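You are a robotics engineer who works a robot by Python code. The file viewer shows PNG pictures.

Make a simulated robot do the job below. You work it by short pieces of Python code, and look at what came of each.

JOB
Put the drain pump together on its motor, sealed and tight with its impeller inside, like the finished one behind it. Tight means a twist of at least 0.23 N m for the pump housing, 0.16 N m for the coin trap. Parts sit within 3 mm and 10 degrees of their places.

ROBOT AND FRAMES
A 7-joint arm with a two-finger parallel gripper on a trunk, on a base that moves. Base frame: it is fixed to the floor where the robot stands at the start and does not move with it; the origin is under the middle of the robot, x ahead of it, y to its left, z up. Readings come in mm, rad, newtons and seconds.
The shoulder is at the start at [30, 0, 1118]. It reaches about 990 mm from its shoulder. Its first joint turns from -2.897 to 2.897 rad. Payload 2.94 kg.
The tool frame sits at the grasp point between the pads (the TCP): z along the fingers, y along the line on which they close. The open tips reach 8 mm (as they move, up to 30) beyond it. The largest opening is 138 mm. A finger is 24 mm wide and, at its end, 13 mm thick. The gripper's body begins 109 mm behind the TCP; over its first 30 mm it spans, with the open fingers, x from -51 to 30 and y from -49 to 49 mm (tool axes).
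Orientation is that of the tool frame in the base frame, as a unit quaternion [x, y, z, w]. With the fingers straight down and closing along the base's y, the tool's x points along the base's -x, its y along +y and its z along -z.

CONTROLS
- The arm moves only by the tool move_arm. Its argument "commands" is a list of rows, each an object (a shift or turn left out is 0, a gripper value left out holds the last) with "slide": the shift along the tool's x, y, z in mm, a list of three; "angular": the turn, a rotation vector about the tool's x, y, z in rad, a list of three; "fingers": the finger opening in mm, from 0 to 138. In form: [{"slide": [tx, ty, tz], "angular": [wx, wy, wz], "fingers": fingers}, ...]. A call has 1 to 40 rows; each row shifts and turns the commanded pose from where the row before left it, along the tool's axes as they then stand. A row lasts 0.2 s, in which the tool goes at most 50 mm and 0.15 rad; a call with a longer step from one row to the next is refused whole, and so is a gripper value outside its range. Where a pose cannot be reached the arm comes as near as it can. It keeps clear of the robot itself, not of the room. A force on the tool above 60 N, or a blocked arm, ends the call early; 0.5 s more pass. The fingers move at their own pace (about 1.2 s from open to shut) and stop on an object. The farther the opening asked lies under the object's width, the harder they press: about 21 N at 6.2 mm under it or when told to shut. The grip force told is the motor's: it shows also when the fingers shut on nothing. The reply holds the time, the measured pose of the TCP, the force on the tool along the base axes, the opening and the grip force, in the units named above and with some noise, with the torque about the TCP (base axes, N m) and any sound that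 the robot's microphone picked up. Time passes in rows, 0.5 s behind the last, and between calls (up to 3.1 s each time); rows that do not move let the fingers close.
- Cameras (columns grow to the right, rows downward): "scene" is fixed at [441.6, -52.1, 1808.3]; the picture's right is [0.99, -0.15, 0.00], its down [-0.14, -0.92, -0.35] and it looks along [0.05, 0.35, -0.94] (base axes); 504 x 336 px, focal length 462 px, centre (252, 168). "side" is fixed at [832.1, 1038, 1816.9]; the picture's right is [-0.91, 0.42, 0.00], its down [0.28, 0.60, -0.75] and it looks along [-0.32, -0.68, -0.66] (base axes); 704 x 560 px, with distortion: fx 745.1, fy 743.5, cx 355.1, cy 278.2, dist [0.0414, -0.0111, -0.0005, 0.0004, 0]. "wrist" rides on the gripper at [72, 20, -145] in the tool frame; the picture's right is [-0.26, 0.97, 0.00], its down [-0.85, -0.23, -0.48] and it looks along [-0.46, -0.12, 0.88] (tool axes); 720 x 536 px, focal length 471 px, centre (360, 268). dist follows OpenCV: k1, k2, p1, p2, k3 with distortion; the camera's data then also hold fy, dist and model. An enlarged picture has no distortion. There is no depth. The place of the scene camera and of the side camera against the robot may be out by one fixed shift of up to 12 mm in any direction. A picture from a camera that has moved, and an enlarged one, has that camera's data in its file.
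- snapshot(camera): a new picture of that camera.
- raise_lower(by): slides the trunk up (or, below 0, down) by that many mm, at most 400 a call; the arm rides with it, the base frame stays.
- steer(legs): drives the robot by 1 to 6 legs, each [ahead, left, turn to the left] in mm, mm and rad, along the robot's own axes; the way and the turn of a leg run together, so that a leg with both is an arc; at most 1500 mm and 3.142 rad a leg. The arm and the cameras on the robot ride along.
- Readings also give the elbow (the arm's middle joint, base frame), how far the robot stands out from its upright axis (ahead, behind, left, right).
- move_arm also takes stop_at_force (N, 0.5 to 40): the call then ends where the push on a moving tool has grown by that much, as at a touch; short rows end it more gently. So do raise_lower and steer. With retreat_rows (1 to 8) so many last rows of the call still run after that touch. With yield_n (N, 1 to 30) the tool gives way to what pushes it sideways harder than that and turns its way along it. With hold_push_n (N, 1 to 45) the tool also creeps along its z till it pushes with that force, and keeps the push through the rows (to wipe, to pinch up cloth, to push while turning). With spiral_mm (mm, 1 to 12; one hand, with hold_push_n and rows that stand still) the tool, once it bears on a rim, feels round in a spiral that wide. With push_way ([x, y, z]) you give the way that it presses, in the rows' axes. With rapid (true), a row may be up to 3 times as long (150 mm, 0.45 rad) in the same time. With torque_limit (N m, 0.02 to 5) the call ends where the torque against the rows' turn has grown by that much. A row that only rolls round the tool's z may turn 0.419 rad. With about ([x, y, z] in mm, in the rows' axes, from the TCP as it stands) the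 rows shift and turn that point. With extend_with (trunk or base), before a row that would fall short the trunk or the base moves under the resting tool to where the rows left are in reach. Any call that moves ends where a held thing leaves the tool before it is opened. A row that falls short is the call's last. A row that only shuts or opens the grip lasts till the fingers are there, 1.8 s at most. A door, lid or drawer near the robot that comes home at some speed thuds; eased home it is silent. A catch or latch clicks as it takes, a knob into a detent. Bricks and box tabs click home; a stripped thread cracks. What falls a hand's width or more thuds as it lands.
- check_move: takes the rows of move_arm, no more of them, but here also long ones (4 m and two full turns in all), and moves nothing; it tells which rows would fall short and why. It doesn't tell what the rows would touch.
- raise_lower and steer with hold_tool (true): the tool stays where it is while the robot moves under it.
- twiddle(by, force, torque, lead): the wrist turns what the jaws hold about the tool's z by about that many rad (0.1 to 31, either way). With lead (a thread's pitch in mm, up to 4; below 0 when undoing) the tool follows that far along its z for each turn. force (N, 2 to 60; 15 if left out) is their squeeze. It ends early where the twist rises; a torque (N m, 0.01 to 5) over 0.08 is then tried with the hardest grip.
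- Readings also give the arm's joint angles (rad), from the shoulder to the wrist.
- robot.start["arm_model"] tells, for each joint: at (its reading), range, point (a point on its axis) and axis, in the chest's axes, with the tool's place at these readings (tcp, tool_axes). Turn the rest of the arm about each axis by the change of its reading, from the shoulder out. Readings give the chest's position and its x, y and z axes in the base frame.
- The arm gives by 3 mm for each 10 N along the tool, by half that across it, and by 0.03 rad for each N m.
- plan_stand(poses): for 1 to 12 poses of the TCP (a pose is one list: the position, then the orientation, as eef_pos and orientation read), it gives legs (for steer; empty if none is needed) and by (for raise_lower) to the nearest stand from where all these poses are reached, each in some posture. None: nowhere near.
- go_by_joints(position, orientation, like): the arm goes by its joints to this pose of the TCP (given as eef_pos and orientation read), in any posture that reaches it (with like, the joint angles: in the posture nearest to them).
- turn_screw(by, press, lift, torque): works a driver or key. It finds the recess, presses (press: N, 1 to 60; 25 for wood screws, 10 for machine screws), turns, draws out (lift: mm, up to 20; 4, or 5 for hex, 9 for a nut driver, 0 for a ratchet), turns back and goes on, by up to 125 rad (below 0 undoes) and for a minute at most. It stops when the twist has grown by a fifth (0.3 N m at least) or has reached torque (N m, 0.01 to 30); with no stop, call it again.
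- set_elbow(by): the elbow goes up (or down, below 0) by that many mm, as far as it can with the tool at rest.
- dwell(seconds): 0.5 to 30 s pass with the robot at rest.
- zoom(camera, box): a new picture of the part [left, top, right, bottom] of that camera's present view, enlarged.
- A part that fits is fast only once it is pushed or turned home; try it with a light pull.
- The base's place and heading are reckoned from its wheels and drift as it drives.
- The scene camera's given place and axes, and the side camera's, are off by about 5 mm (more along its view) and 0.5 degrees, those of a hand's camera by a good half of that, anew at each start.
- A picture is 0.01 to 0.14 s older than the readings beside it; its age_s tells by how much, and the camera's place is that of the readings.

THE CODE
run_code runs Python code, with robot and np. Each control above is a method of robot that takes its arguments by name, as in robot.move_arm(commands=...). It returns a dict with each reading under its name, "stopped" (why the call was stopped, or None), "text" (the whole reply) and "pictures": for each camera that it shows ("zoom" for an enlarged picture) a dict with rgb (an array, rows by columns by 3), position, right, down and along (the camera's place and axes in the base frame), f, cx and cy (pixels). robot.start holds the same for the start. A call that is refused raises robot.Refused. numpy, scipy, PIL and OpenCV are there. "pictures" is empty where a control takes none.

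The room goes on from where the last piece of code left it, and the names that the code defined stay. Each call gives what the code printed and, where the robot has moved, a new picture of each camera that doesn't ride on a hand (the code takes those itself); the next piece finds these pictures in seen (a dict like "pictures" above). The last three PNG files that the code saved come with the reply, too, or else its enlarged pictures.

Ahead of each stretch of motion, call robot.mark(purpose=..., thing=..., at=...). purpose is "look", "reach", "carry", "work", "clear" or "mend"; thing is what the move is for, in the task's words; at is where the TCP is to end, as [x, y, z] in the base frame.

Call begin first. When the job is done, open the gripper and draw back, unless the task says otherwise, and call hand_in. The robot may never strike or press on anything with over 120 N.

Request:
begin()

```text
The code runs in /workdir/runs/start0.
time: 0.0
eef_pos: [214.1, 280.6, 1200.0]
orientation: [0.0, 1.0, 0.0, 0.0]
force: [0.6, 0.7, -0.3]
ft_torque: [-0.02, -0.02, 0.02]
gripper_width: 138.1
grasp_force: 0.1
joint angles: [-1.058, -0.138, -0.061, 1.826, -0.009, 1.452, 0.998]
elbow: [24.2, -13.5, 1478.5]
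trunk travel left (down, up): [-338.0, 115.0]
robot x, y, heading: [4.4, -1.9, 0.001]
stands out: [283.0, 283.0, 374.0, 283.0]
chest position: [0.2, 0.2, 1117.8]
chest axes: [[1.0, 0.0, 0.0], [0.0, 1.0, 0.0], [0.0, 0.0, 1.0]]
at 0 s; pictures: scene, side
```

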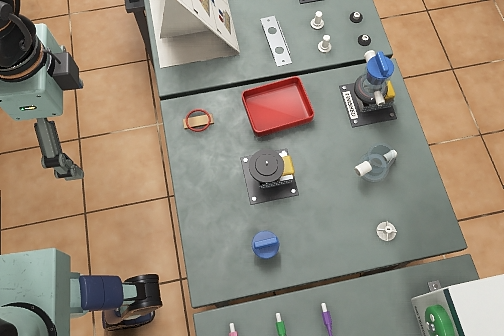

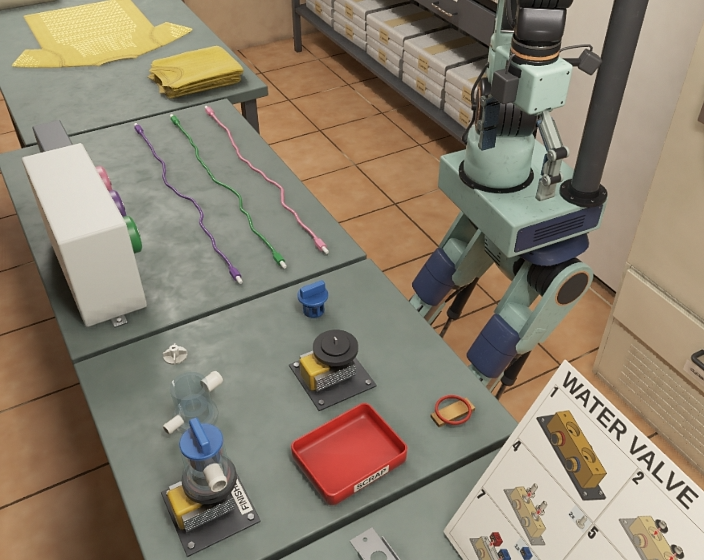

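```python
from PIL import Image
import cv2
print(robot.start.keys())
print(robot.start['arm_model'])
def save(p,name,scale=1):
    im=Image.fromarray(p['rgb'])
    if scale!=1: im=im.resize((int(im.width*scale),int(im.height*scale)),Image.LANCZOS)
    im.save(name)
Z={}
def zoom(cam,box,name):
    r=robot.zoom(camera=cam,box=box)
    p=r['pictures']['zoom']; Z[name]=p
    save(p,name+'.png')
    print(name,p['rgb'].shape,{k:v for k,v in p.items() if k!='rgb'})
    return p
zoom('scene',[225,130,315,215],'s_motor')
zoom('scene',[325,40,415,130],'s_fin')
zoom('side',[145,405,275,560],'d_fin')
```

```text
dict_keys(['stopped', 'text', 'time', 'eef_pos', 'orientation', 'force', 'ft_torque', 'gripper_width', 'grasp_force', 'joint angles', 'elbow', 'trunk travel left (down, up)', 'robot x, y, heading', 'stands out', 'chest position', 'chest axes', 'pictures', 'arm_model'])
{'at': [-1.05802, -0.13718, -0.06126, 1.82561, -0.00838, 1.45281, 0.99833], 'range': [[-2.86234, 2.86234], [-1.46608, 2.05949], [-2.56563, 2.56563], [0.03491, 2.56563], [-2.86234, 2.86234], [-2.00713, 2.00713], [-3.00197, 3.00197]], 'point': [[30.0, 0.0, -140.0], [30.0, 0.0, 0.0], [22.8, -12.9, 107.0], [24.3, -14.4, 361.3], [87.0, 82.3, 382.1], [215.0, 281.0, 354.0], [215.0, 281.0, 284.0]], 'axis': [[0.0, 0.0, -1.0], [-0.8714, 0.4906, 0.0], [-0.067, -0.1191, 0.9906], [-0.84, 0.5425, 0.0084], [0.5379, 0.8347, -0.1178], [-0.8406, 0.5417, 0.0], [0.0, 0.0, -1.0]], 'slides': [False, False, False, False, False, False, False], 'tcp': [215.0, 280.9, 82.0], 'tool_axes': [[-1.0, 0.0, 0.0], [0.0, 1.0, 0.0], [0.0, 0.0, -1.0]]}
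s_motor (336, 504, 3) {'position': array([ 441.6,  -52.1, 1808.3]), 'right': array([ 0.9887, -0.1497,  0.    ]), 'down': array([-0.14  , -0.9244, -0.3548]), 'along': array([ 0.0531,  0.3508, -0.935 ]), 'f': 1824.6, 'cx': 180.8, 'cy': 150.2, 'age_s': 0.06}
s_fin (336, 504, 3) {'position': array([ 441.6,  -52.1, 1808.3]), 'right': array([ 0.9887, -0.1497,  0.    ]), 'down': array([-0.14  , -0.9244, -0.3548]), 'along': array([ 0.0531,  0.3508, -0.935 ]), 'f': 1723.2, 'cx': -188.5, 'cy': 477.9, 'age_s': 0.06}
d_fin (563, 704, 3) {'position': array([ 832.1, 1038. , 1816.9]), 'right': array([-0.9067,  0.4217,  0.    ]), 'down': array([ 0.2789,  0.5997, -0.75  ]), 'along': array([-0.3163, -0.6801, -0.6614]), 'f': 2720.6, 'cx': 879.6, 'cy': -462.3, 'age_s': 0.043}
at 0 s; pictures: s_motor.png, s_fin.png, d_fin.png
```

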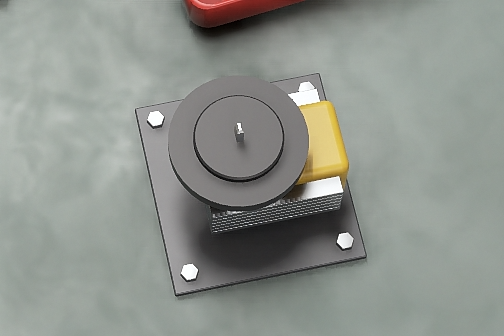

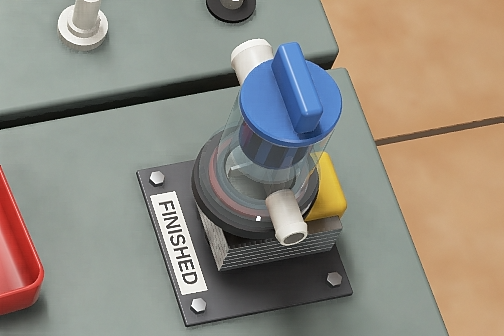

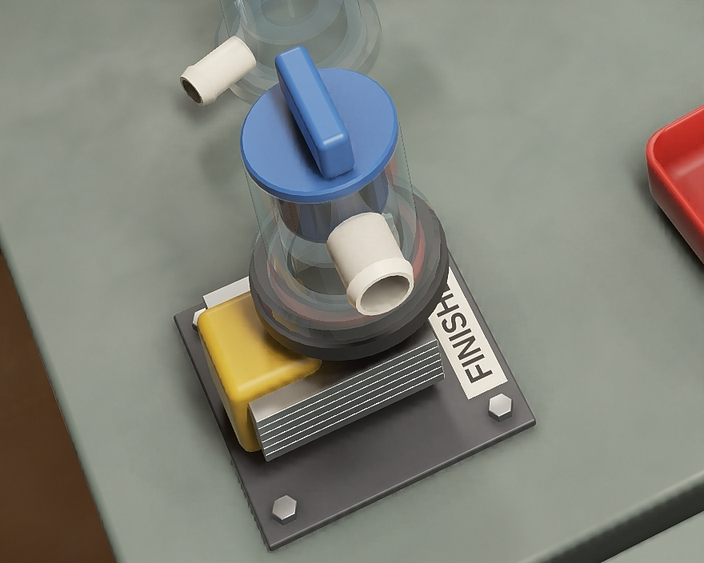

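```python
zoom('side',[285,315,385,415],'d_motor')
zoom('side',[145,335,245,445],'d_hous')
zoom('side',[410,375,500,445],'d_ring')
```

```text
d_motor (563, 704, 3) {'position': array([ 832.1, 1038. , 1816.9]), 'right': array([-0.9067,  0.4217,  0.    ]), 'down': array([ 0.2789,  0.5997, -0.75  ]), 'along': array([-0.3163, -0.6801, -0.6614]), 'f': 4193.2, 'cx': 465.1, 'cy': -207.5, 'age_s': 0.043}
d_hous (563, 704, 3) {'position': array([ 832.1, 1038. , 1816.9]), 'right': array([-0.9067,  0.4217,  0.    ]), 'down': array([ 0.2789,  0.5997, -0.75  ]), 'along': array([-0.3163, -0.6801, -0.6614]), 'f': 3817.3, 'cx': 1169.8, 'cy': -291.1, 'age_s': 0.043}
d_ring (563, 704, 3) {'position': array([ 832.1, 1038. , 1816.9]), 'right': array([-0.9067,  0.4217,  0.    ]), 'down': array([ 0.2789,  0.5997, -0.75  ]), 'along': array([-0.3163, -0.6801, -0.6614]), 'f': 5845.2, 'cx': -430.0, 'cy': -752.5, 'age_s': 0.043}
at 0 s; pictures: d_motor.png, d_hous.png, d_ring.png
```

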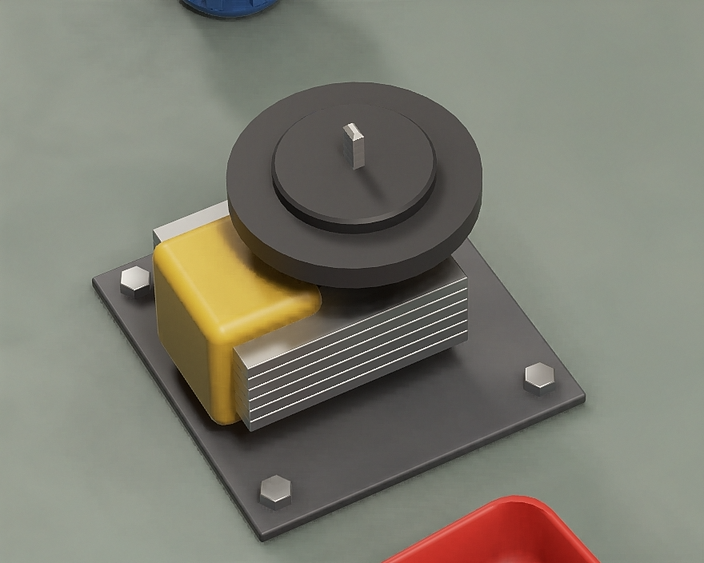

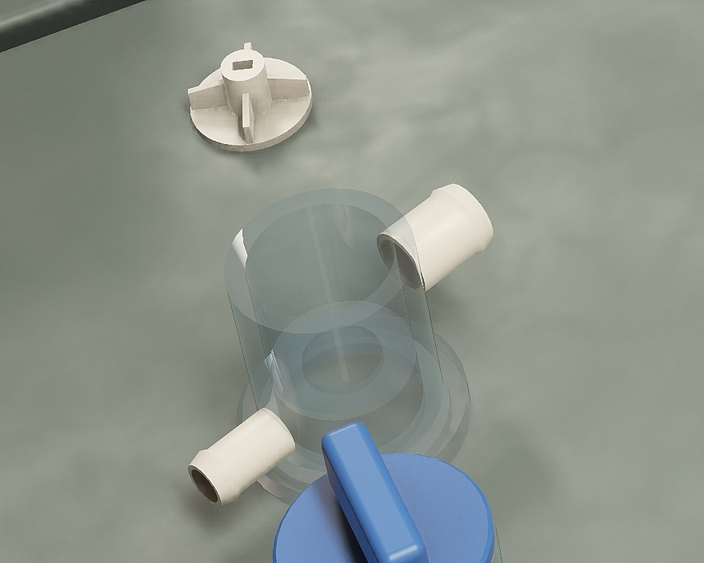

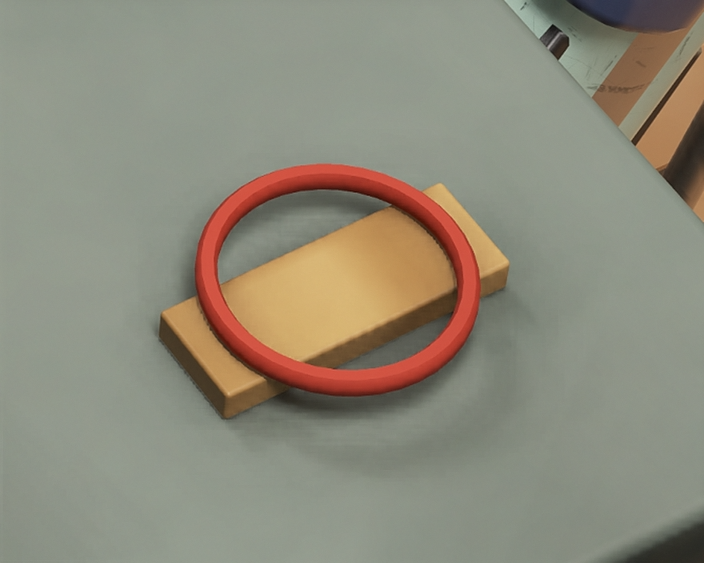

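```python
zoom('scene',[335,135,419,191],'s_hous')
zoom('scene',[345,203,429,259],'s_imp')
zoom('scene',[157,93,241,149],'s_ring')
```

```text
s_hous (336, 504, 3) {'position': array([ 441.6,  -52.1, 1808.3]), 'right': array([ 0.9887, -0.1497,  0.    ]), 'down': array([-0.14  , -0.9244, -0.3548]), 'along': array([ 0.0531,  0.3508, -0.935 ]), 'f': 2769.5, 'cx': -498.0, 'cy': 198.0, 'age_s': 0.06}
s_imp (336, 504, 3) {'position': array([ 441.6,  -52.1, 1808.3]), 'right': array([ 0.9887, -0.1497,  0.    ]), 'down': array([-0.14  , -0.9244, -0.3548]), 'along': array([ 0.0531,  0.3508, -0.935 ]), 'f': 2769.5, 'cx': -558.0, 'cy': -210.0, 'age_s': 0.06}
s_ring (336, 504, 3) {'position': array([ 441.6,  -52.1, 1808.3]), 'right': array([ 0.9887, -0.1497,  0.    ]), 'down': array([-0.14  , -0.9244, -0.3548]), 'along': array([ 0.0531,  0.3508, -0.935 ]), 'f': 2769.5, 'cx': 570.0, 'cy': 450.0, 'age_s': 0.06}
at 0 s; pictures: s_hous.png, s_imp.png, s_ring.png
```

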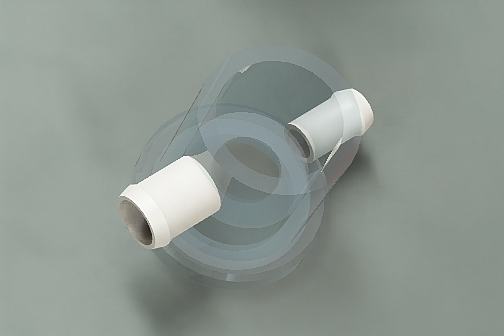

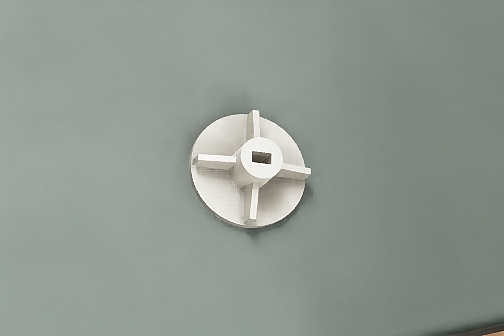

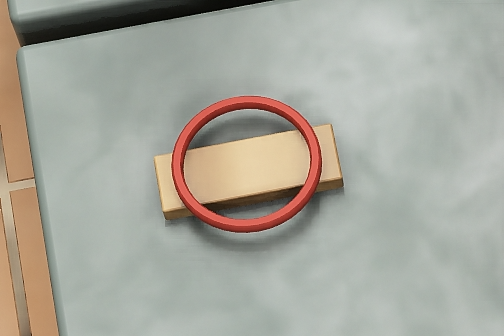

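```python
zoom('scene',[223,216,307,272],'s_trap')
zoom('side',[265,262,360,338],'d_trap')
r=robot.snapshot(camera='wrist'); p=r['pictures']['wrist']; save(p,'w0.png'); Z['w0']=p
print({k:v for k,v in p.items() if k!='rgb'})
```

```text
s_trap (336, 504, 3) {'position': array([ 441.6,  -52.1, 1808.3]), 'right': array([ 0.9887, -0.1497,  0.    ]), 'down': array([-0.14  , -0.9244, -0.3548]), 'along': array([ 0.0531,  0.3508, -0.935 ]), 'f': 2769.5, 'cx': 174.0, 'cy': -288.0, 'age_s': 0.06}
d_trap (563, 704, 3) {'position': array([ 832.1, 1038. , 1816.9]), 'right': array([-0.9067,  0.4217,  0.    ]), 'down': array([ 0.2789,  0.5997, -0.75  ]), 'along': array([-0.3163, -0.6801, -0.6614]), 'f': 5507.1, 'cx': 666.7, 'cy': 120.1, 'age_s': 0.043}
{'position': array([ 142.3,  300.2, 1344.2]), 'right': array([2.629e-01, 9.649e-01, 9.000e-04]), 'down': array([ 0.8491, -0.2317,  0.4747]), 'along': array([ 0.4583, -0.124 , -0.8801]), 'f': 471.2, 'cx': 360.0, 'cy': 268.0, 'age_s': 0.018}
at 0 s; pictures: s_trap.png, d_trap.png, w0.png
```

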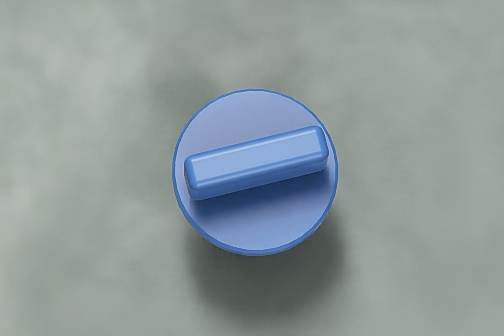

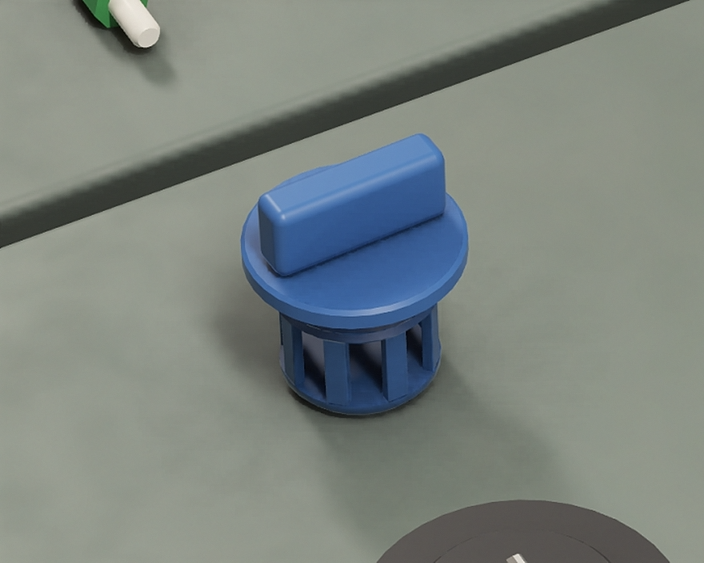

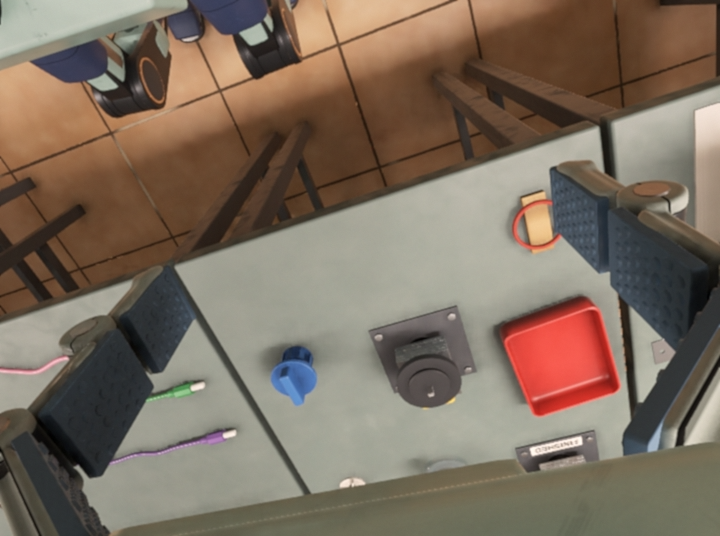

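```python
zoom('wrist',[355,300,505,412],'w_motor')
zoom('wrist',[480,177,600,267],'w_ring')
zoom('wrist',[235,330,355,420],'w_trap')
```

```text
w_motor (536, 720, 3) {'position': array([ 142.3,  300.2, 1344.2]), 'right': array([2.629e-01, 9.649e-01, 9.000e-04]), 'down': array([ 0.8491, -0.2317,  0.4747]), 'along': array([ 0.4583, -0.124 , -0.8801]), 'f': 2254.8, 'cx': 25.0, 'cy': -153.1, 'age_s': 0.018}
w_ring (536, 720, 3) {'position': array([ 142.3,  300.2, 1344.2]), 'right': array([2.629e-01, 9.649e-01, 9.000e-04]), 'down': array([ 0.8491, -0.2317,  0.4747]), 'along': array([ 0.4583, -0.124 , -0.8801]), 'f': 2806.0, 'cx': -712.0, 'cy': 542.0, 'age_s': 0.018}
w_trap (536, 720, 3) {'position': array([ 142.3,  300.2, 1344.2]), 'right': array([2.629e-01, 9.649e-01, 9.000e-04]), 'down': array([ 0.8491, -0.2317,  0.4747]), 'along': array([ 0.4583, -0.124 , -0.8801]), 'f': 2806.0, 'cx': 747.1, 'cy': -369.2, 'age_s': 0.018}
at 0 s; pictures: w_motor.png, w_ring.png, w_trap.png
```

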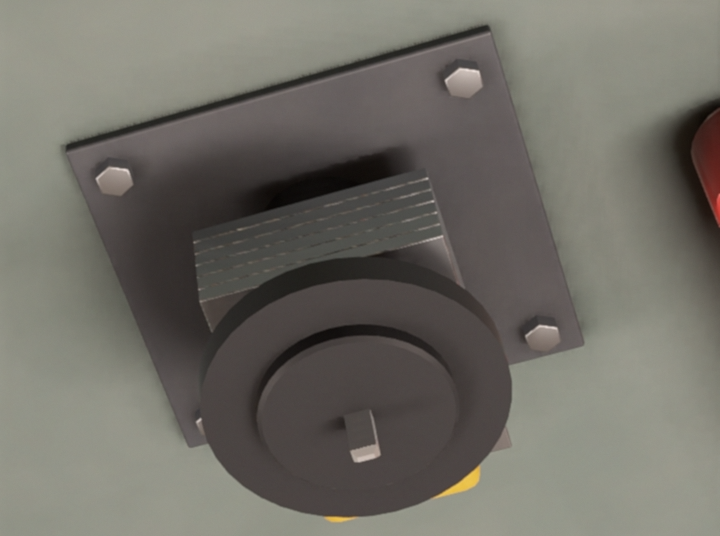

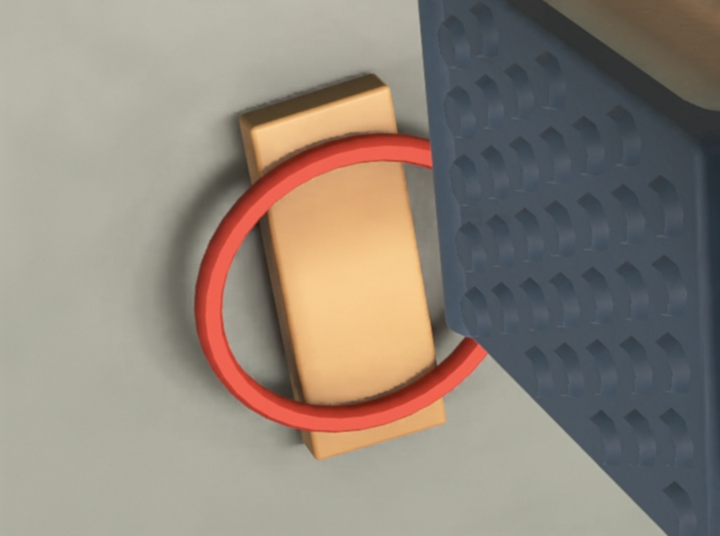

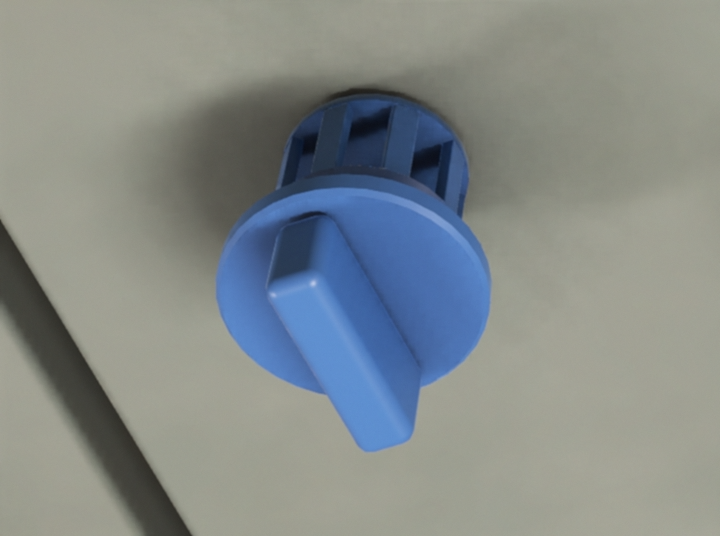

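```python
from scipy.spatial.transform import Rotation as Rot
from scipy.optimize import least_squares
np.set_printoptions(precision=2,suppress=True,linewidth=150)
def ray(p,u,v):
    if isinstance(p,str): p=Z[p]
    d=np.array(p['along'])+np.array(p['right'])*(u-p['cx'])/p['f']+np.array(p['down'])*(v-p['cy'])/p['f']
    return np.array(p['position'],float),d/np.linalg.norm(d)
def proj(p,X):
    if isinstance(p,str): p=Z[p]
    d=np.asarray(X,float)-np.array(p['position'])
    z=d@np.array(p['along'])
    return np.stack([p['cx']+p['f']*(d@np.array(p['right']))/z,p['cy']+p['f']*(d@np.array(p['down']))/z],-1)
def onz(p,u,v,z):
    o,d=ray(p,u,v); return o+d*(z-o[2])/d[2]
def tri(*obs):
    A=np.zeros((3,3));b=np.zeros(3);rs=[]
    for n,u,v in obs:
        o,d=ray(n,u,v);M=np.eye(3)-np.outer(d,d);A+=M;b+=M@o;rs.append((o,M))
    X=np.linalg.solve(A,b)
    return X,np.array([np.linalg.norm(M@(X-o)) for o,M in rs])
pts={
'bolt -x+y':[('s_motor',155.5,118),('d_motor',539.5,374),('w_motor',463.5,81)],
'bolt -x-y':[('s_motor',189.5,271.5),('w_motor',114.5,180.5)],
'bolt +x+y':[('s_motor',306,88),('d_motor',275.5,487.5),('w_motor',542.5,337)],
'bolt +x-y':[('s_motor',345,240.5),('d_motor',135,277.5)],
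'shaft top':[('s_motor',239.5,127.5),('d_motor',353,129),('w_motor',366,455)],
'trap':[('s_trap',256.5,157.5),('d_trap',351,172),('w_trap',340,365)],
'ring':[('s_ring',247,163),('d_ring',338,278)],
'imp':[('s_imp',261.5,158),('d_hous',242.5,65)],
'housing top':[('s_hous',280,119),('d_hous',320,260)],
'fin top':[('s_fin',298,80),('d_fin',312,95)],
'block':[('s_ring',155,157),('d_ring',441,184),('w_ring',250,127)],
'block2':[('s_ring',344,178),('d_ring',162,315),('w_ring',317,458)],
}
for k,o in pts.items():
    print(k,*tri(*o))
    if len(o)==3:
        for i,j in [(0,1),(0,2),(1,2)]: print('    ',i,j,*tri(o[i],o[j]))
```

```text
bolt -x+y [477.76 319.31 881.3 ] [6.27 4.4  3.6 ]
     0 1 [478.65 317.56 883.16] [5. 5.]
     0 2 [484.29 322.3  868.17] [0.7 0.7]
     1 2 [473.88 321.25 884.64] [1.17 1.17]
bolt -x-y [489.08 230.07 871.57] [0.14 0.14]
bolt +x+y [563.29 324.96 881.06] [5.62 3.9  3.59]
     0 1 [563.66 322.85 881.98] [4.4 4.4]
     0 2 [570.03 327.55 870.47] [1.59 1.59]
     1 2 [559.74 327.27 884.24] [1.13 1.13]
bolt +x-y [569.7  232.46 882.46] [3.45 3.45]
shaft top [516.02 276.39 960.13] [5.25 3.93 3.47]
     0 1 [516.53 274.55 961.89] [4.16 4.16]
     0 2 [521.87 278.2  950.88] [0.95 0.95]
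     1 2 [512.48 278.45 962.83] [1.53 1.53]
trap [490.84 122.44 937.61] [3.62 3.23 3.36]
     0 1 [491.63 121.61 940.89] [2.62 2.62]
     0 2 [494.52 122.59 929.96] [0.36 0.36]
     1 2 [488.29 124.08 939.38] [2.37 2.37]
ring [386.09 427.73 885.72] [7.04 7.04]
imp [744.93 119.45 893.15] [1.43 1.43]
housing top [750.62 260.38 947.71] [2.56 2.56]
fin top [ 767.86  419.91 1037.96] [2.94 2.94]
block [352.18 421.92 890.29] [10.27  2.28  9.12]
     0 1 [357.77 426.   899.82] [2.8 2.8]
     0 2 [355.01 426.73 878.3 ] [9.03 9.03]
     1 2 [346.92 416.62 884.83] [0.21 0.21]
block2 [419.56 420.05 880.25] [8.65 5.96 3.93]
     0 1 [420.81 418.12 881.71] [7.09 7.09]
     0 2 [427.49 426.83 861.16] [1.37 1.37]
     1 2 [414.74 421.75 884.45] [0.31 0.31]
at 0 s; pictures: none, as the robot has not moved
```

```python
def quat(yaw,tilt=None):
    # yaw: turn about base z from the start orientation
    R=Rot.from_euler('z',yaw)*Rot.from_quat([0,1,0,0])
    return R.as_quat()
for name,P in [('ring',[385,425,910]),('motor',[516,277,975]),('motor hi',[516,277,1130]),('imp',[745,119,905]),('imp hi',[745,119,1000]),('hous',[750,260,950]),('hous hi',[750,260,1080]),('trap',[491,122,950])]:
    for yaw in [0,1.57,-1.57,3.14]:
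        r=robot.plan_stand(poses=[list(P)+list(quat(yaw))])
        print(name,yaw,r['text'] if r else r)
zoom('side',[380,120,660,420],'d_base')
zoom('scene',[0,176,240,336],'s_base')
zoom('wrist',[0,0,400,300],'w_base')
```

```text
ring 0 legs: []
by: 0.0
ring 1.57 legs: []
by: 0.0
ring -1.57 legs: []
by: 0.0
ring 3.14 legs: []
by: 0.0
motor 0 legs: []
by: 0.0
motor 1.57 legs: []
by: 0.0
motor -1.57 legs: []
by: 0.0
motor 3.14 legs: []
by: 0.0
motor hi 0 legs: [[0.0, 75.0, 0.0]]
by: 100.0
motor hi 1.57 legs: [[0.0, 75.0, 0.0]]
by: 100.0
motor hi -1.57 legs: [[0.0, 75.0, 0.0]]
by: 100.0
motor hi 3.14 legs: [[0.0, 75.0, 0.0]]
by: 100.0
imp 0 legs: [[75.0, 225.0, 0.0]]
by: 0.0
imp 1.57 legs: [[75.0, 225.0, 0.0]]
by: 0.0
imp -1.57 legs: [[75.0, 225.0, 0.0]]
by: 0.0
imp 3.14 legs: [[75.0, 225.0, 0.0]]
by: 0.0
imp hi 0 legs: [[75.0, 225.0, 0.0]]
by: 100.0
imp hi 1.57 legs: [[75.0, 225.0, 0.0]]
by: 100.0
imp hi -1.57 legs: [[75.0, 225.0, 0.0]]
by: 100.0
imp hi 3.14 legs: [[75.0, 225.0, 0.0]]
by: 100.0
hous 0 legs: [[75.0, 225.0, 0.0]]
by: 100.0
hous 1.57 legs: [[75.0, 225.0, 0.0]]
by: 100.0
hous -1.57 legs: [[75.0, 225.0, 0.0]]
by: 100.0
hous 3.14 legs: [[75.0, 225.0, 0.0]]
by: 100.0
hous hi 0 legs: [[75.0, 225.0, 0.0]]
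by: 100.0
hous hi 1.57 legs: [[75.0, 225.0, 0.0]]
by: 100.0
hous hi -1.57 legs: [[75.0, 225.0, 0.0]]
by: 100.0
hous hi 3.14 legs: [[75.0, 225.0, 0.0]]
by: 100.0
trap 0 legs: []
by: 0.0
trap 1.57 legs: []
by: 0.0
trap -1.57 legs: []
by: 0.0
trap 3.14 legs: []
by: 0.0
d_base (563, 704, 3) {'position': array([ 832.1, 1038. , 1816.9]), 'right': array([-0.91,  0.42,  0.  ]), 'down': array([ 0.28,  0.6 , -0.75]), 'along': array([-0.32, -0.68, -0.66]), 'f': 1398.5, 'cx': 44.5, 'cy': 296.8, 'age_s': 0.043}
s_base (336, 504, 3) {'position': array([ 441.6,  -52.1, 1808.3]), 'right': array([ 0.99, -0.15,  0.  ]), 'down': array([-0.14, -0.92, -0.35]), 'along': array([ 0.05,  0.35, -0.94]), 'f': 969.3, 'cx': 529.2, 'cy': -16.8, 'age_s': 0.06}
w_base (536, 720, 3) {'position': array([ 142.3,  300.2, 1344.2]), 'right': array([0.26, 0.96, 0.  ]), 'down': array([ 0.85, -0.23,  0.47]), 'along': array([ 0.46, -0.12, -0.88]), 'f': 841.8, 'cx': 643.2, 'cy': 478.8, 'age_s': 0.018}
at 0 s; pictures: scene, side, d_base.png, s_base.png, w_base.png
```

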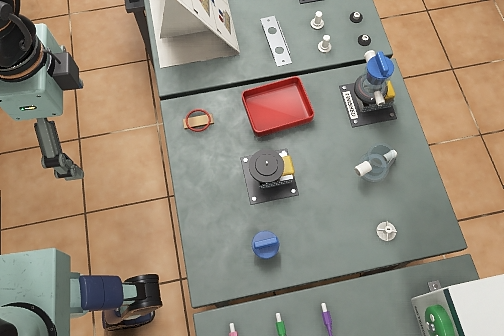

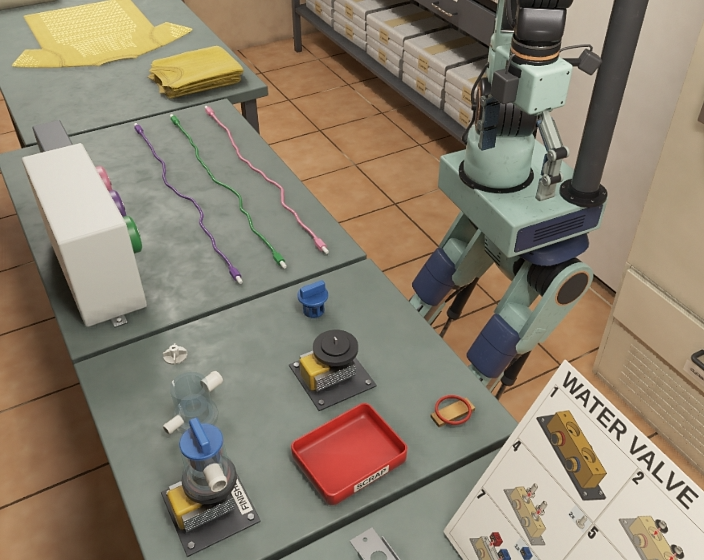

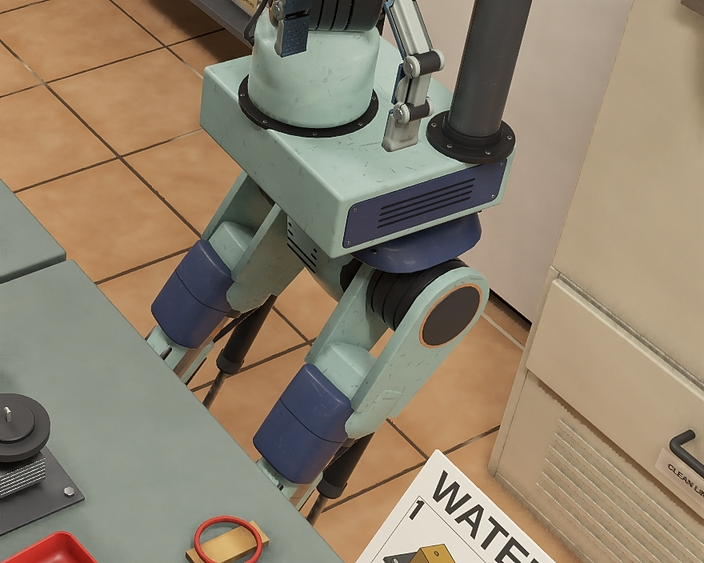

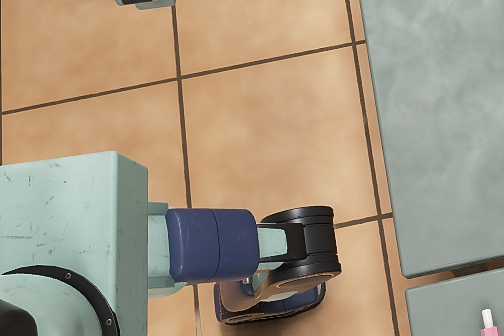

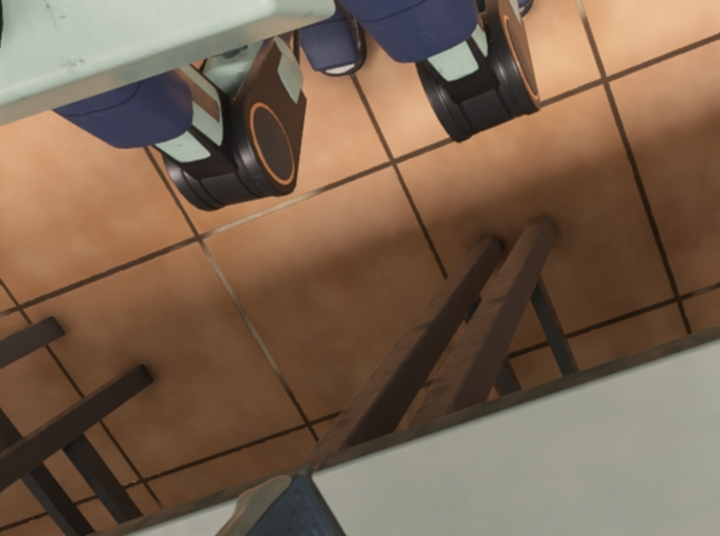

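```python
for n,u,v in [('w_base',488,240),('w_base',540,220),('w0',440,72),('w0',472,62),('w_base',140,370)]:
    print('leg foot',onz(n,u,v,0))
for n,u,v in [('w0',176,263),('w0',600,124),('s_base',403,277),('s_ring',20,47)]:
    print('table corner',onz(n,u,v,874))
print('knee',tri(('s_base',333,240),('w_base',497,112)))
print('chest corner',tri(('s_base',117,152),('d_base',345,204)))
AM=robot.start['arm_model']
def fk(q,chest=np.array([0.2,0.2,1117.8]),CR=np.eye(3)):
    R=np.eye(3);t=np.zeros(3);P=[]
    for i in range(7):
        a=np.array(AM['axis'][i]);a=a/np.linalg.norm(a);p=np.array(AM['point'][i])
        P.append(chest+CR@(R@p+t))
        Ri=Rot.from_rotvec(a*(q[i]-AM['at'][i])).as_matrix()
        t=t+R@(p-Ri@p);R=R@Ri
    return chest+CR@(R@np.array(AM['tcp'])+t),CR@R@np.array(AM['tool_axes']).T,np.array(P)
for q4 in [0.035,0.2,0.4,0.6,0.8,1.0,2.0,2.56]:
    q=np.array(AM['at']);q[3]=q4
    _,_,P=fk(q);print(q4,np.linalg.norm(P[5]-P[1]))
poses=[[385,425,910],[516,277,975],[516,277,1130],[745,119,905],[745,119,1000],[750,260,950],[750,260,1060],[491,122,950]]
print(robot.plan_stand(poses=[list(P)+list(quat(0)) for P in poses])['text'])
zoom('side',[520,0,704,400],'d_left')
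```

```text
leg foot [366.07 -12.59   0.  ]
leg foot [358.47  76.12   0.  ]
leg foot [329.13 470.12   0.  ]
leg foot [327.2  555.64   0.  ]
leg foot [ 415.43 -657.07    0.  ]
table corner [326.36  35.58 874.  ]
table corner [294.97 501.3  874.  ]
table corner [335.8   28.65 874.  ]
table corner [311.64 492.64 874.  ]
knee (array([183.31, 134.16, 383.57]), array([4.08, 4.08]))
chest corner (array([104.35, 164.56, 967.23]), array([6.6, 6.6]))
0.035 711.1173976192482
0.2 713.309136861499
0.4 709.4629033108947
0.6 698.5293637683787
0.8 680.6178304073927
1.0 655.9073902479407
2.0 441.2456027726765
2.56 269.25005689701715
legs: [[75.0, 225.0, 0.0]]
by: 100.0
d_left (563, 704, 3) {'position': array([ 832.1, 1038. , 1816.9]), 'right': array([-0.91,  0.42,  0.  ]), 'down': array([ 0.28,  0.6 , -0.75]), 'along': array([-0.32, -0.68, -0.66]), 'f': 1053.8, 'cx': 205.3, 'cy': 390.9, 'age_s': 0.043}
at 0 s; pictures: scene, side, d_left.png
```

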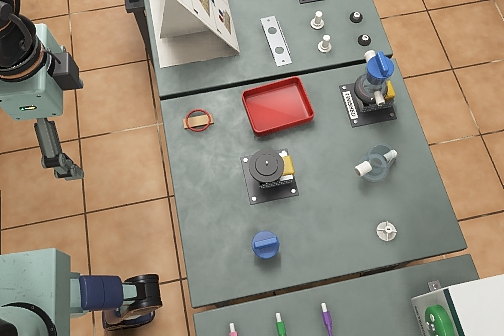

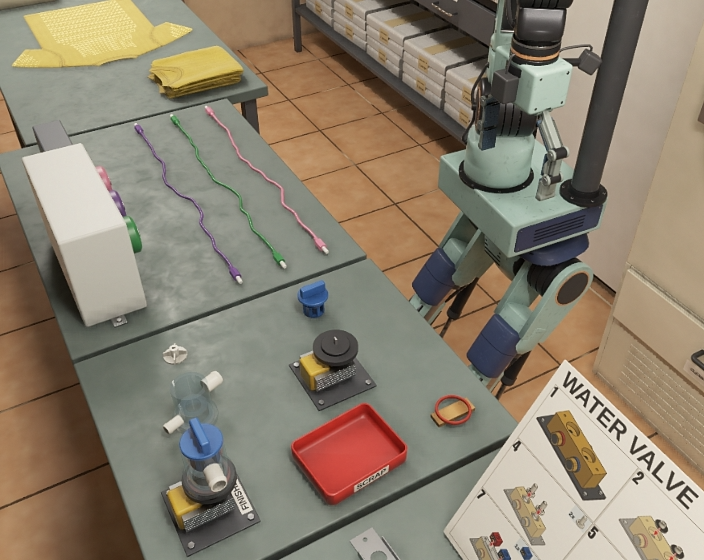

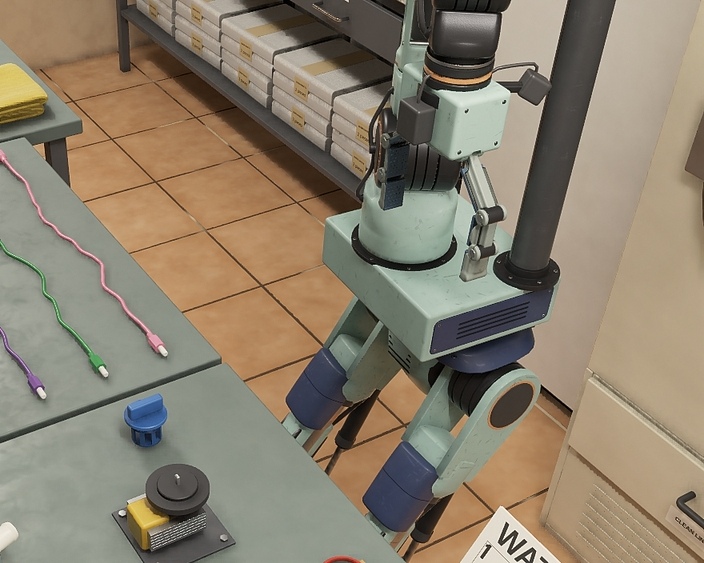

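```python
Z['scene0']=robot.start['pictures']['scene'];Z['side0']=robot.start['pictures']['side']
print('sign foot',onz('scene0',160,68,874),onz('scene0',240,53,874),onz('side0',445,530,880))
o,d=ray('d_base',438,450)
for y in [550,565,580]: print('sign top',o+d*(y-o[1])/d[1])
zoom('scene',[20,105,140,185],'s_fing')
zoom('side',[460,100,590,204],'d_fing')
p=zoom('side',[120,310,237,403],'d_imp')
def crop(name,box,s,out,gamma=1.0):
    im=Image.fromarray(Z[name]['rgb']).crop(box)
    im=im.resize((im.width*s,im.height*s),Image.BICUBIC)
    if gamma!=1: im=Image.fromarray((255*(np.array(im)/255.)**gamma).astype(np.uint8))
    im.save(out); return im
crop('d_imp',(240,175,420,355),5,'c1.png',2.0)
```

```text
sign foot [317.89 580.35 874.  ] [510.33 593.48 874.  ] [492.67 601.17 880.  ]
sign top [ 299.69  550.   1084.97]
sign top [ 316.05  565.   1107.46]
sign top [ 332.42  580.   1129.96]
s_fing (336, 504, 3) {'position': array([ 441.6,  -52.1, 1808.3]), 'right': array([ 0.99, -0.15,  0.  ]), 'down': array([-0.14, -0.92, -0.35]), 'along': array([ 0.05,  0.35, -0.94]), 'f': 1938.6, 'cx': 974.4, 'cy': 264.6, 'age_s': 0.06}
d_fing (563, 704, 3) {'position': array([ 832.1, 1038. , 1816.9]), 'right': array([-0.91,  0.42,  0.  ]), 'down': array([ 0.28,  0.6 , -0.75]), 'along': array([-0.32, -0.68, -0.66]), 'f': 4034.9, 'cx': -563.9, 'cy': 963.6, 'age_s': 0.043}
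d_imp (563, 704, 3) {'position': array([ 832.1, 1038. , 1816.9]), 'right': array([-0.91,  0.42,  0.  ]), 'down': array([ 0.28,  0.6 , -0.75]), 'along': array([-0.32, -0.68, -0.66]), 'f': 4508.7, 'cx': 1417.1, 'cy': -192.4, 'age_s': 0.043}
at 0 s; pictures: d_fing.png, d_imp.png, c1.png
```

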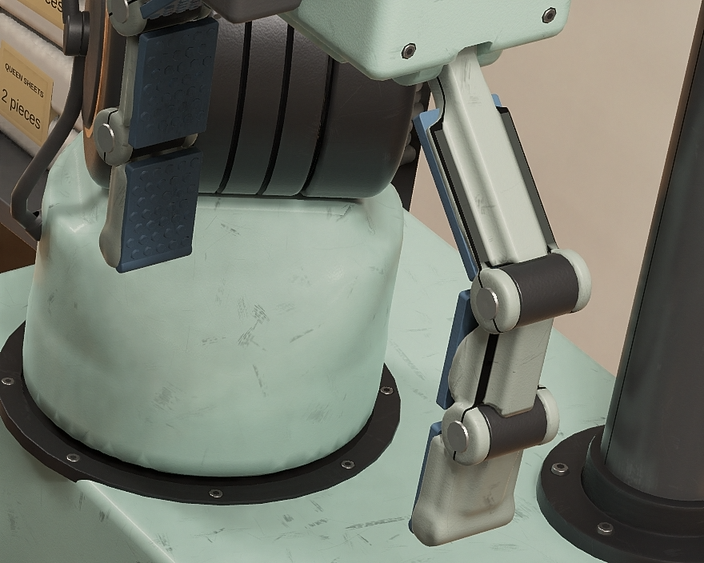

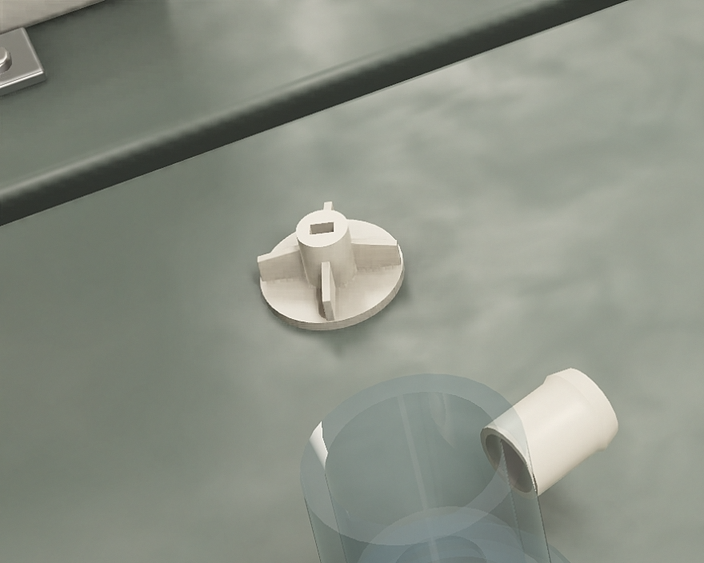

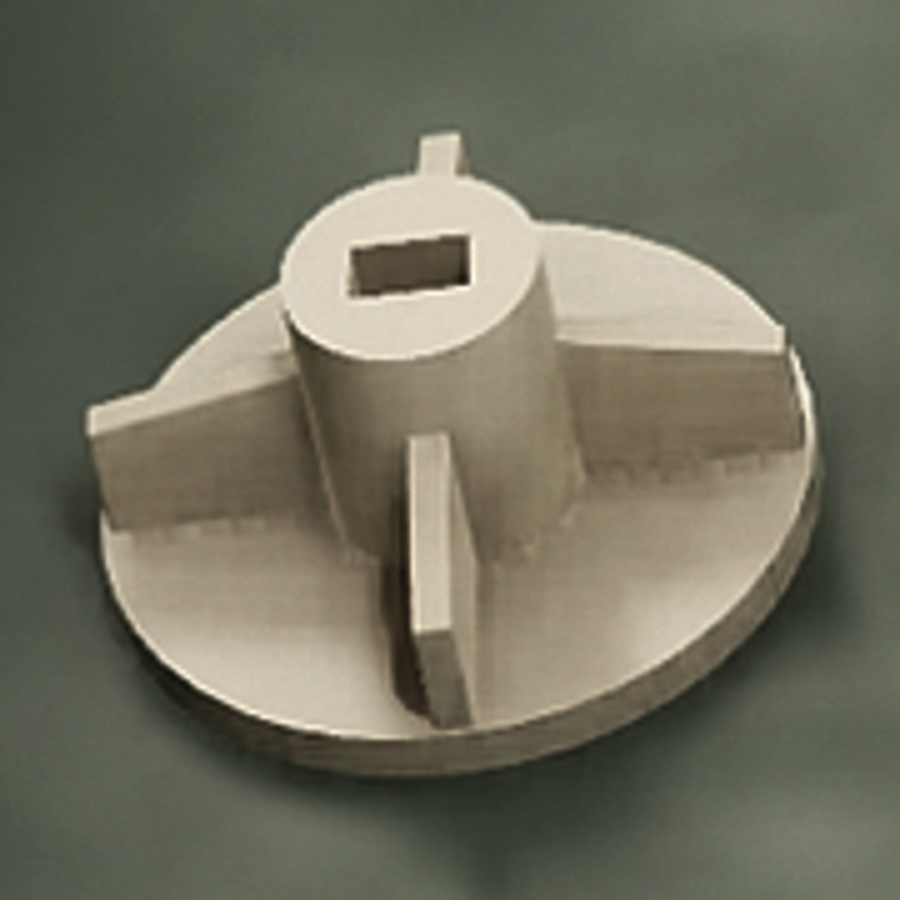

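```python
st=robot.start
def pose(r): return np.array(r['eef_pos'],float),Rot.from_quat(r['orientation']).as_matrix()
P0,R0=pose(st)
for sx in (1,-1):
    for sy in (1,-1):
        X=P0+R0@np.array([12*sx,69*sy,8])
        print(sx,sy,X,proj('w0',X),proj('d_fing',X),proj('s_fing',X))
r=robot.zoom(camera='wrist',box=[120,250,240,339]);print(r['text']);print(r.keys())
Z['w_tipR']=r['pictures']['zoom'];save(Z['w_tipR'],'w_tipR.png')
zoom('wrist',[510,152,630,241],'w_tipL')
save(Z['s_fing'],'s_fing2.png',2)
```

```text
1 1 [ 202.1  349.6 1192. ] [551.99 168.08] [484.9  516.09] [157.26 -63.27]
1 -1 [ 202.1  211.6 1192. ] [168.87 265.42] [201.19 267.57] [158.01 289.51]
-1 1 [ 226.1  349.6 1192. ] [557.18 232.45] [410.5 538.1] [223.92 -71.9 ]
-1 -1 [ 226.1  211.6 1192. ] [196.56 317.95] [130.93 286.18] [229.58 279.55]
6.00 times; it has an f, cx and cy of its own
dict_keys(['stopped', 'text', '6.00 times; it has an f, cx and cy of its own', 'pictures'])
w_tipL (536, 720, 3) {'position': array([ 142.3,  300.2, 1344.2]), 'right': array([0.26, 0.96, 0.  ]), 'down': array([ 0.85, -0.23,  0.47]), 'along': array([ 0.46, -0.12, -0.88]), 'f': 2826.9, 'cx': -900.0, 'cy': 697.0, 'age_s': 0.018}
at 0 s; pictures: w_tipR.png, w_tipL.png, s_fing2.png
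```

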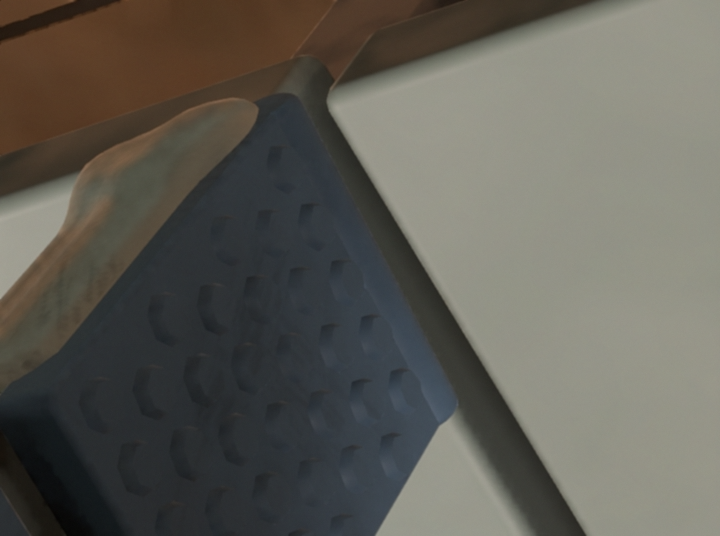

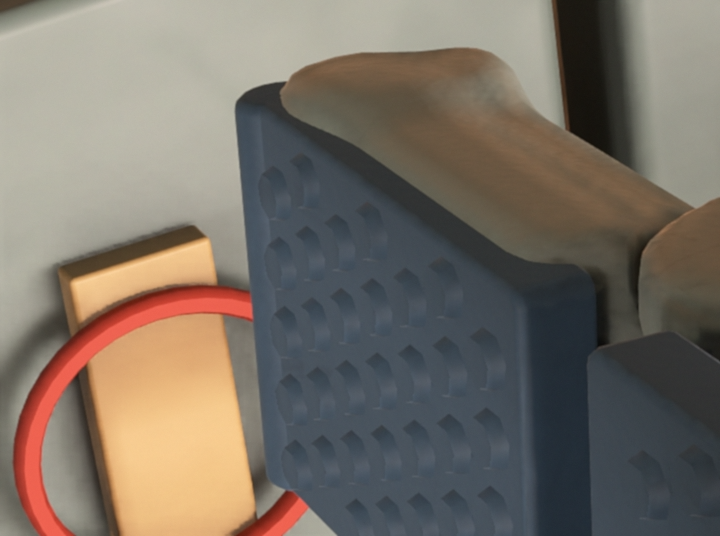

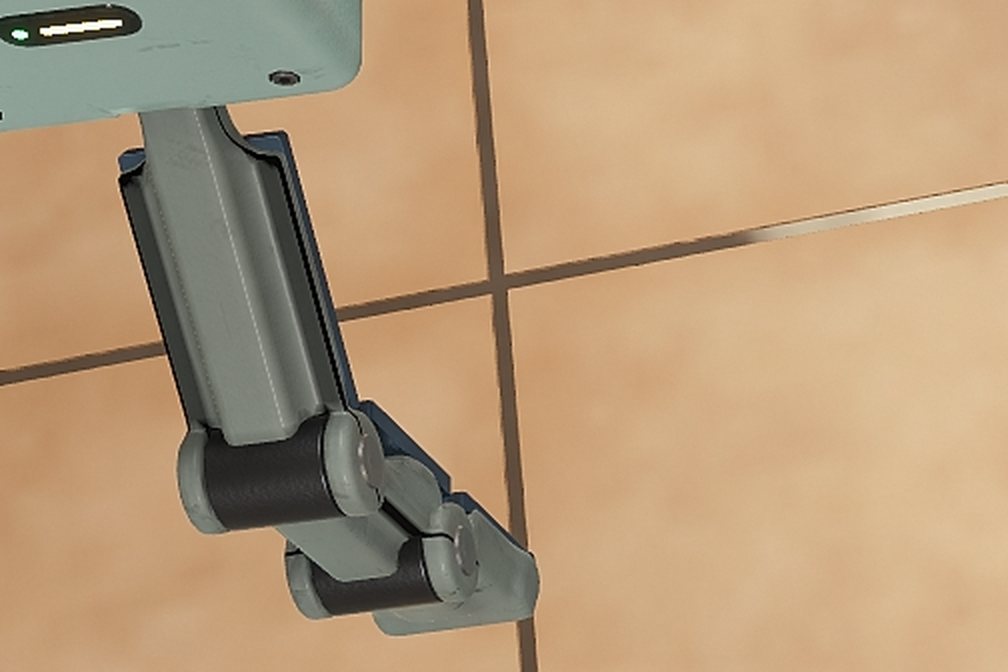

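```python
robot.mark(purpose='reach',thing='seal ring',at=[274,450,1200])
r=robot.steer(legs=[[60,170,0]])
print(r['text']); last=r
WP={}  # wrist picture name -> tool pose read
def wshot(name,box=None):
    if box is None:
        p=robot.snapshot(camera='wrist')['pictures']['wrist']
    else:
        p=robot.zoom(camera='wrist',box=[int(round(b)) for b in box])['pictures']['zoom']
    Z[name]=p;save(p,name+'.png');WP[name]=pose(last);return p
p=wshot('w1');print(p['position'])
```

```text
time: 2.4
eef_pos: [275.3, 454.2, 1199.2]
orientation: [-0.001, 1.0, 0.0, 0.0]
force: [0.5, 0.0, -0.1]
ft_torque: [-0.01, -0.04, -0.05]
gripper_width: 138.1
grasp_force: 0.0
joint angles: [-1.058, -0.138, -0.061, 1.826, -0.009, 1.452, 0.998]
elbow: [85.1, 154.9, 1480.3]
trunk travel left (down, up): [-338.0, 115.0]
robot x, y, heading: [60.5, 169.8, 0.002]
stands out: [283.0, 283.0, 374.0, 283.0]
chest position: [61.2, 172.3, 1117.4]
chest axes: [[1.0, 0.001, 0.0], [-0.001, 1.0, -0.0002], [0.0, 0.0002, 1.0]]
[ 202.3  473.  1345.2]
at 2 s; pictures: scene, side, w1.png
```

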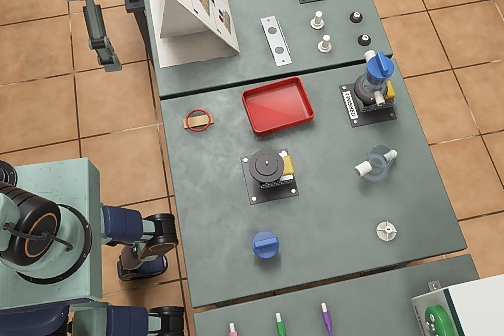

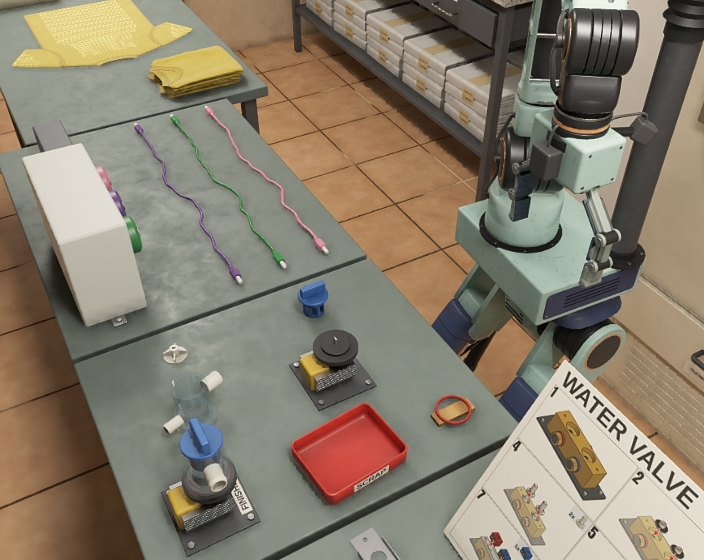

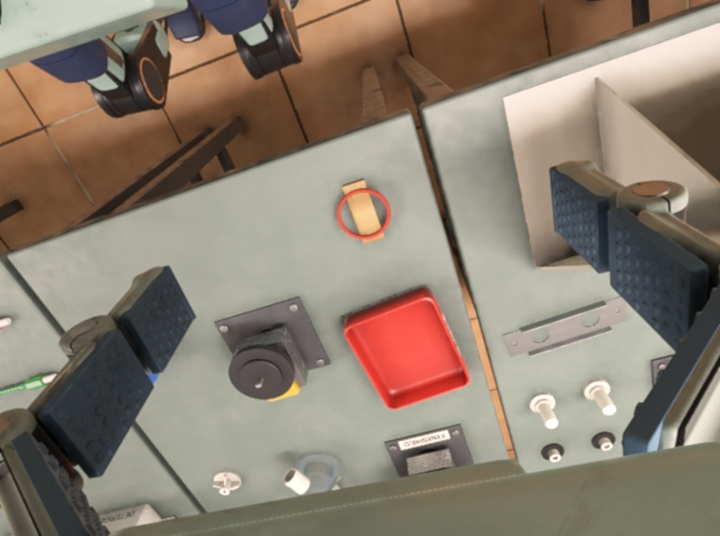

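```python
for n,b in [('w1_ring',[304,167,424,256]),('w1_motor',[195,292,345,404]),('w1_far',[205,420,350,528])]:
    p=wshot(n,b);print(p['position'],p['along'].tolist())
```

```text
[ 202.3  473.  1345.2] [0.4602, -0.1248, -0.879]
[ 202.3  473.  1345.2] [0.4602, -0.1248, -0.879]
[ 202.3  473.  1345.2] [0.4602, -0.1248, -0.879]
at 2 s; pictures: w1_ring.png, w1_motor.png, w1_far.png
```

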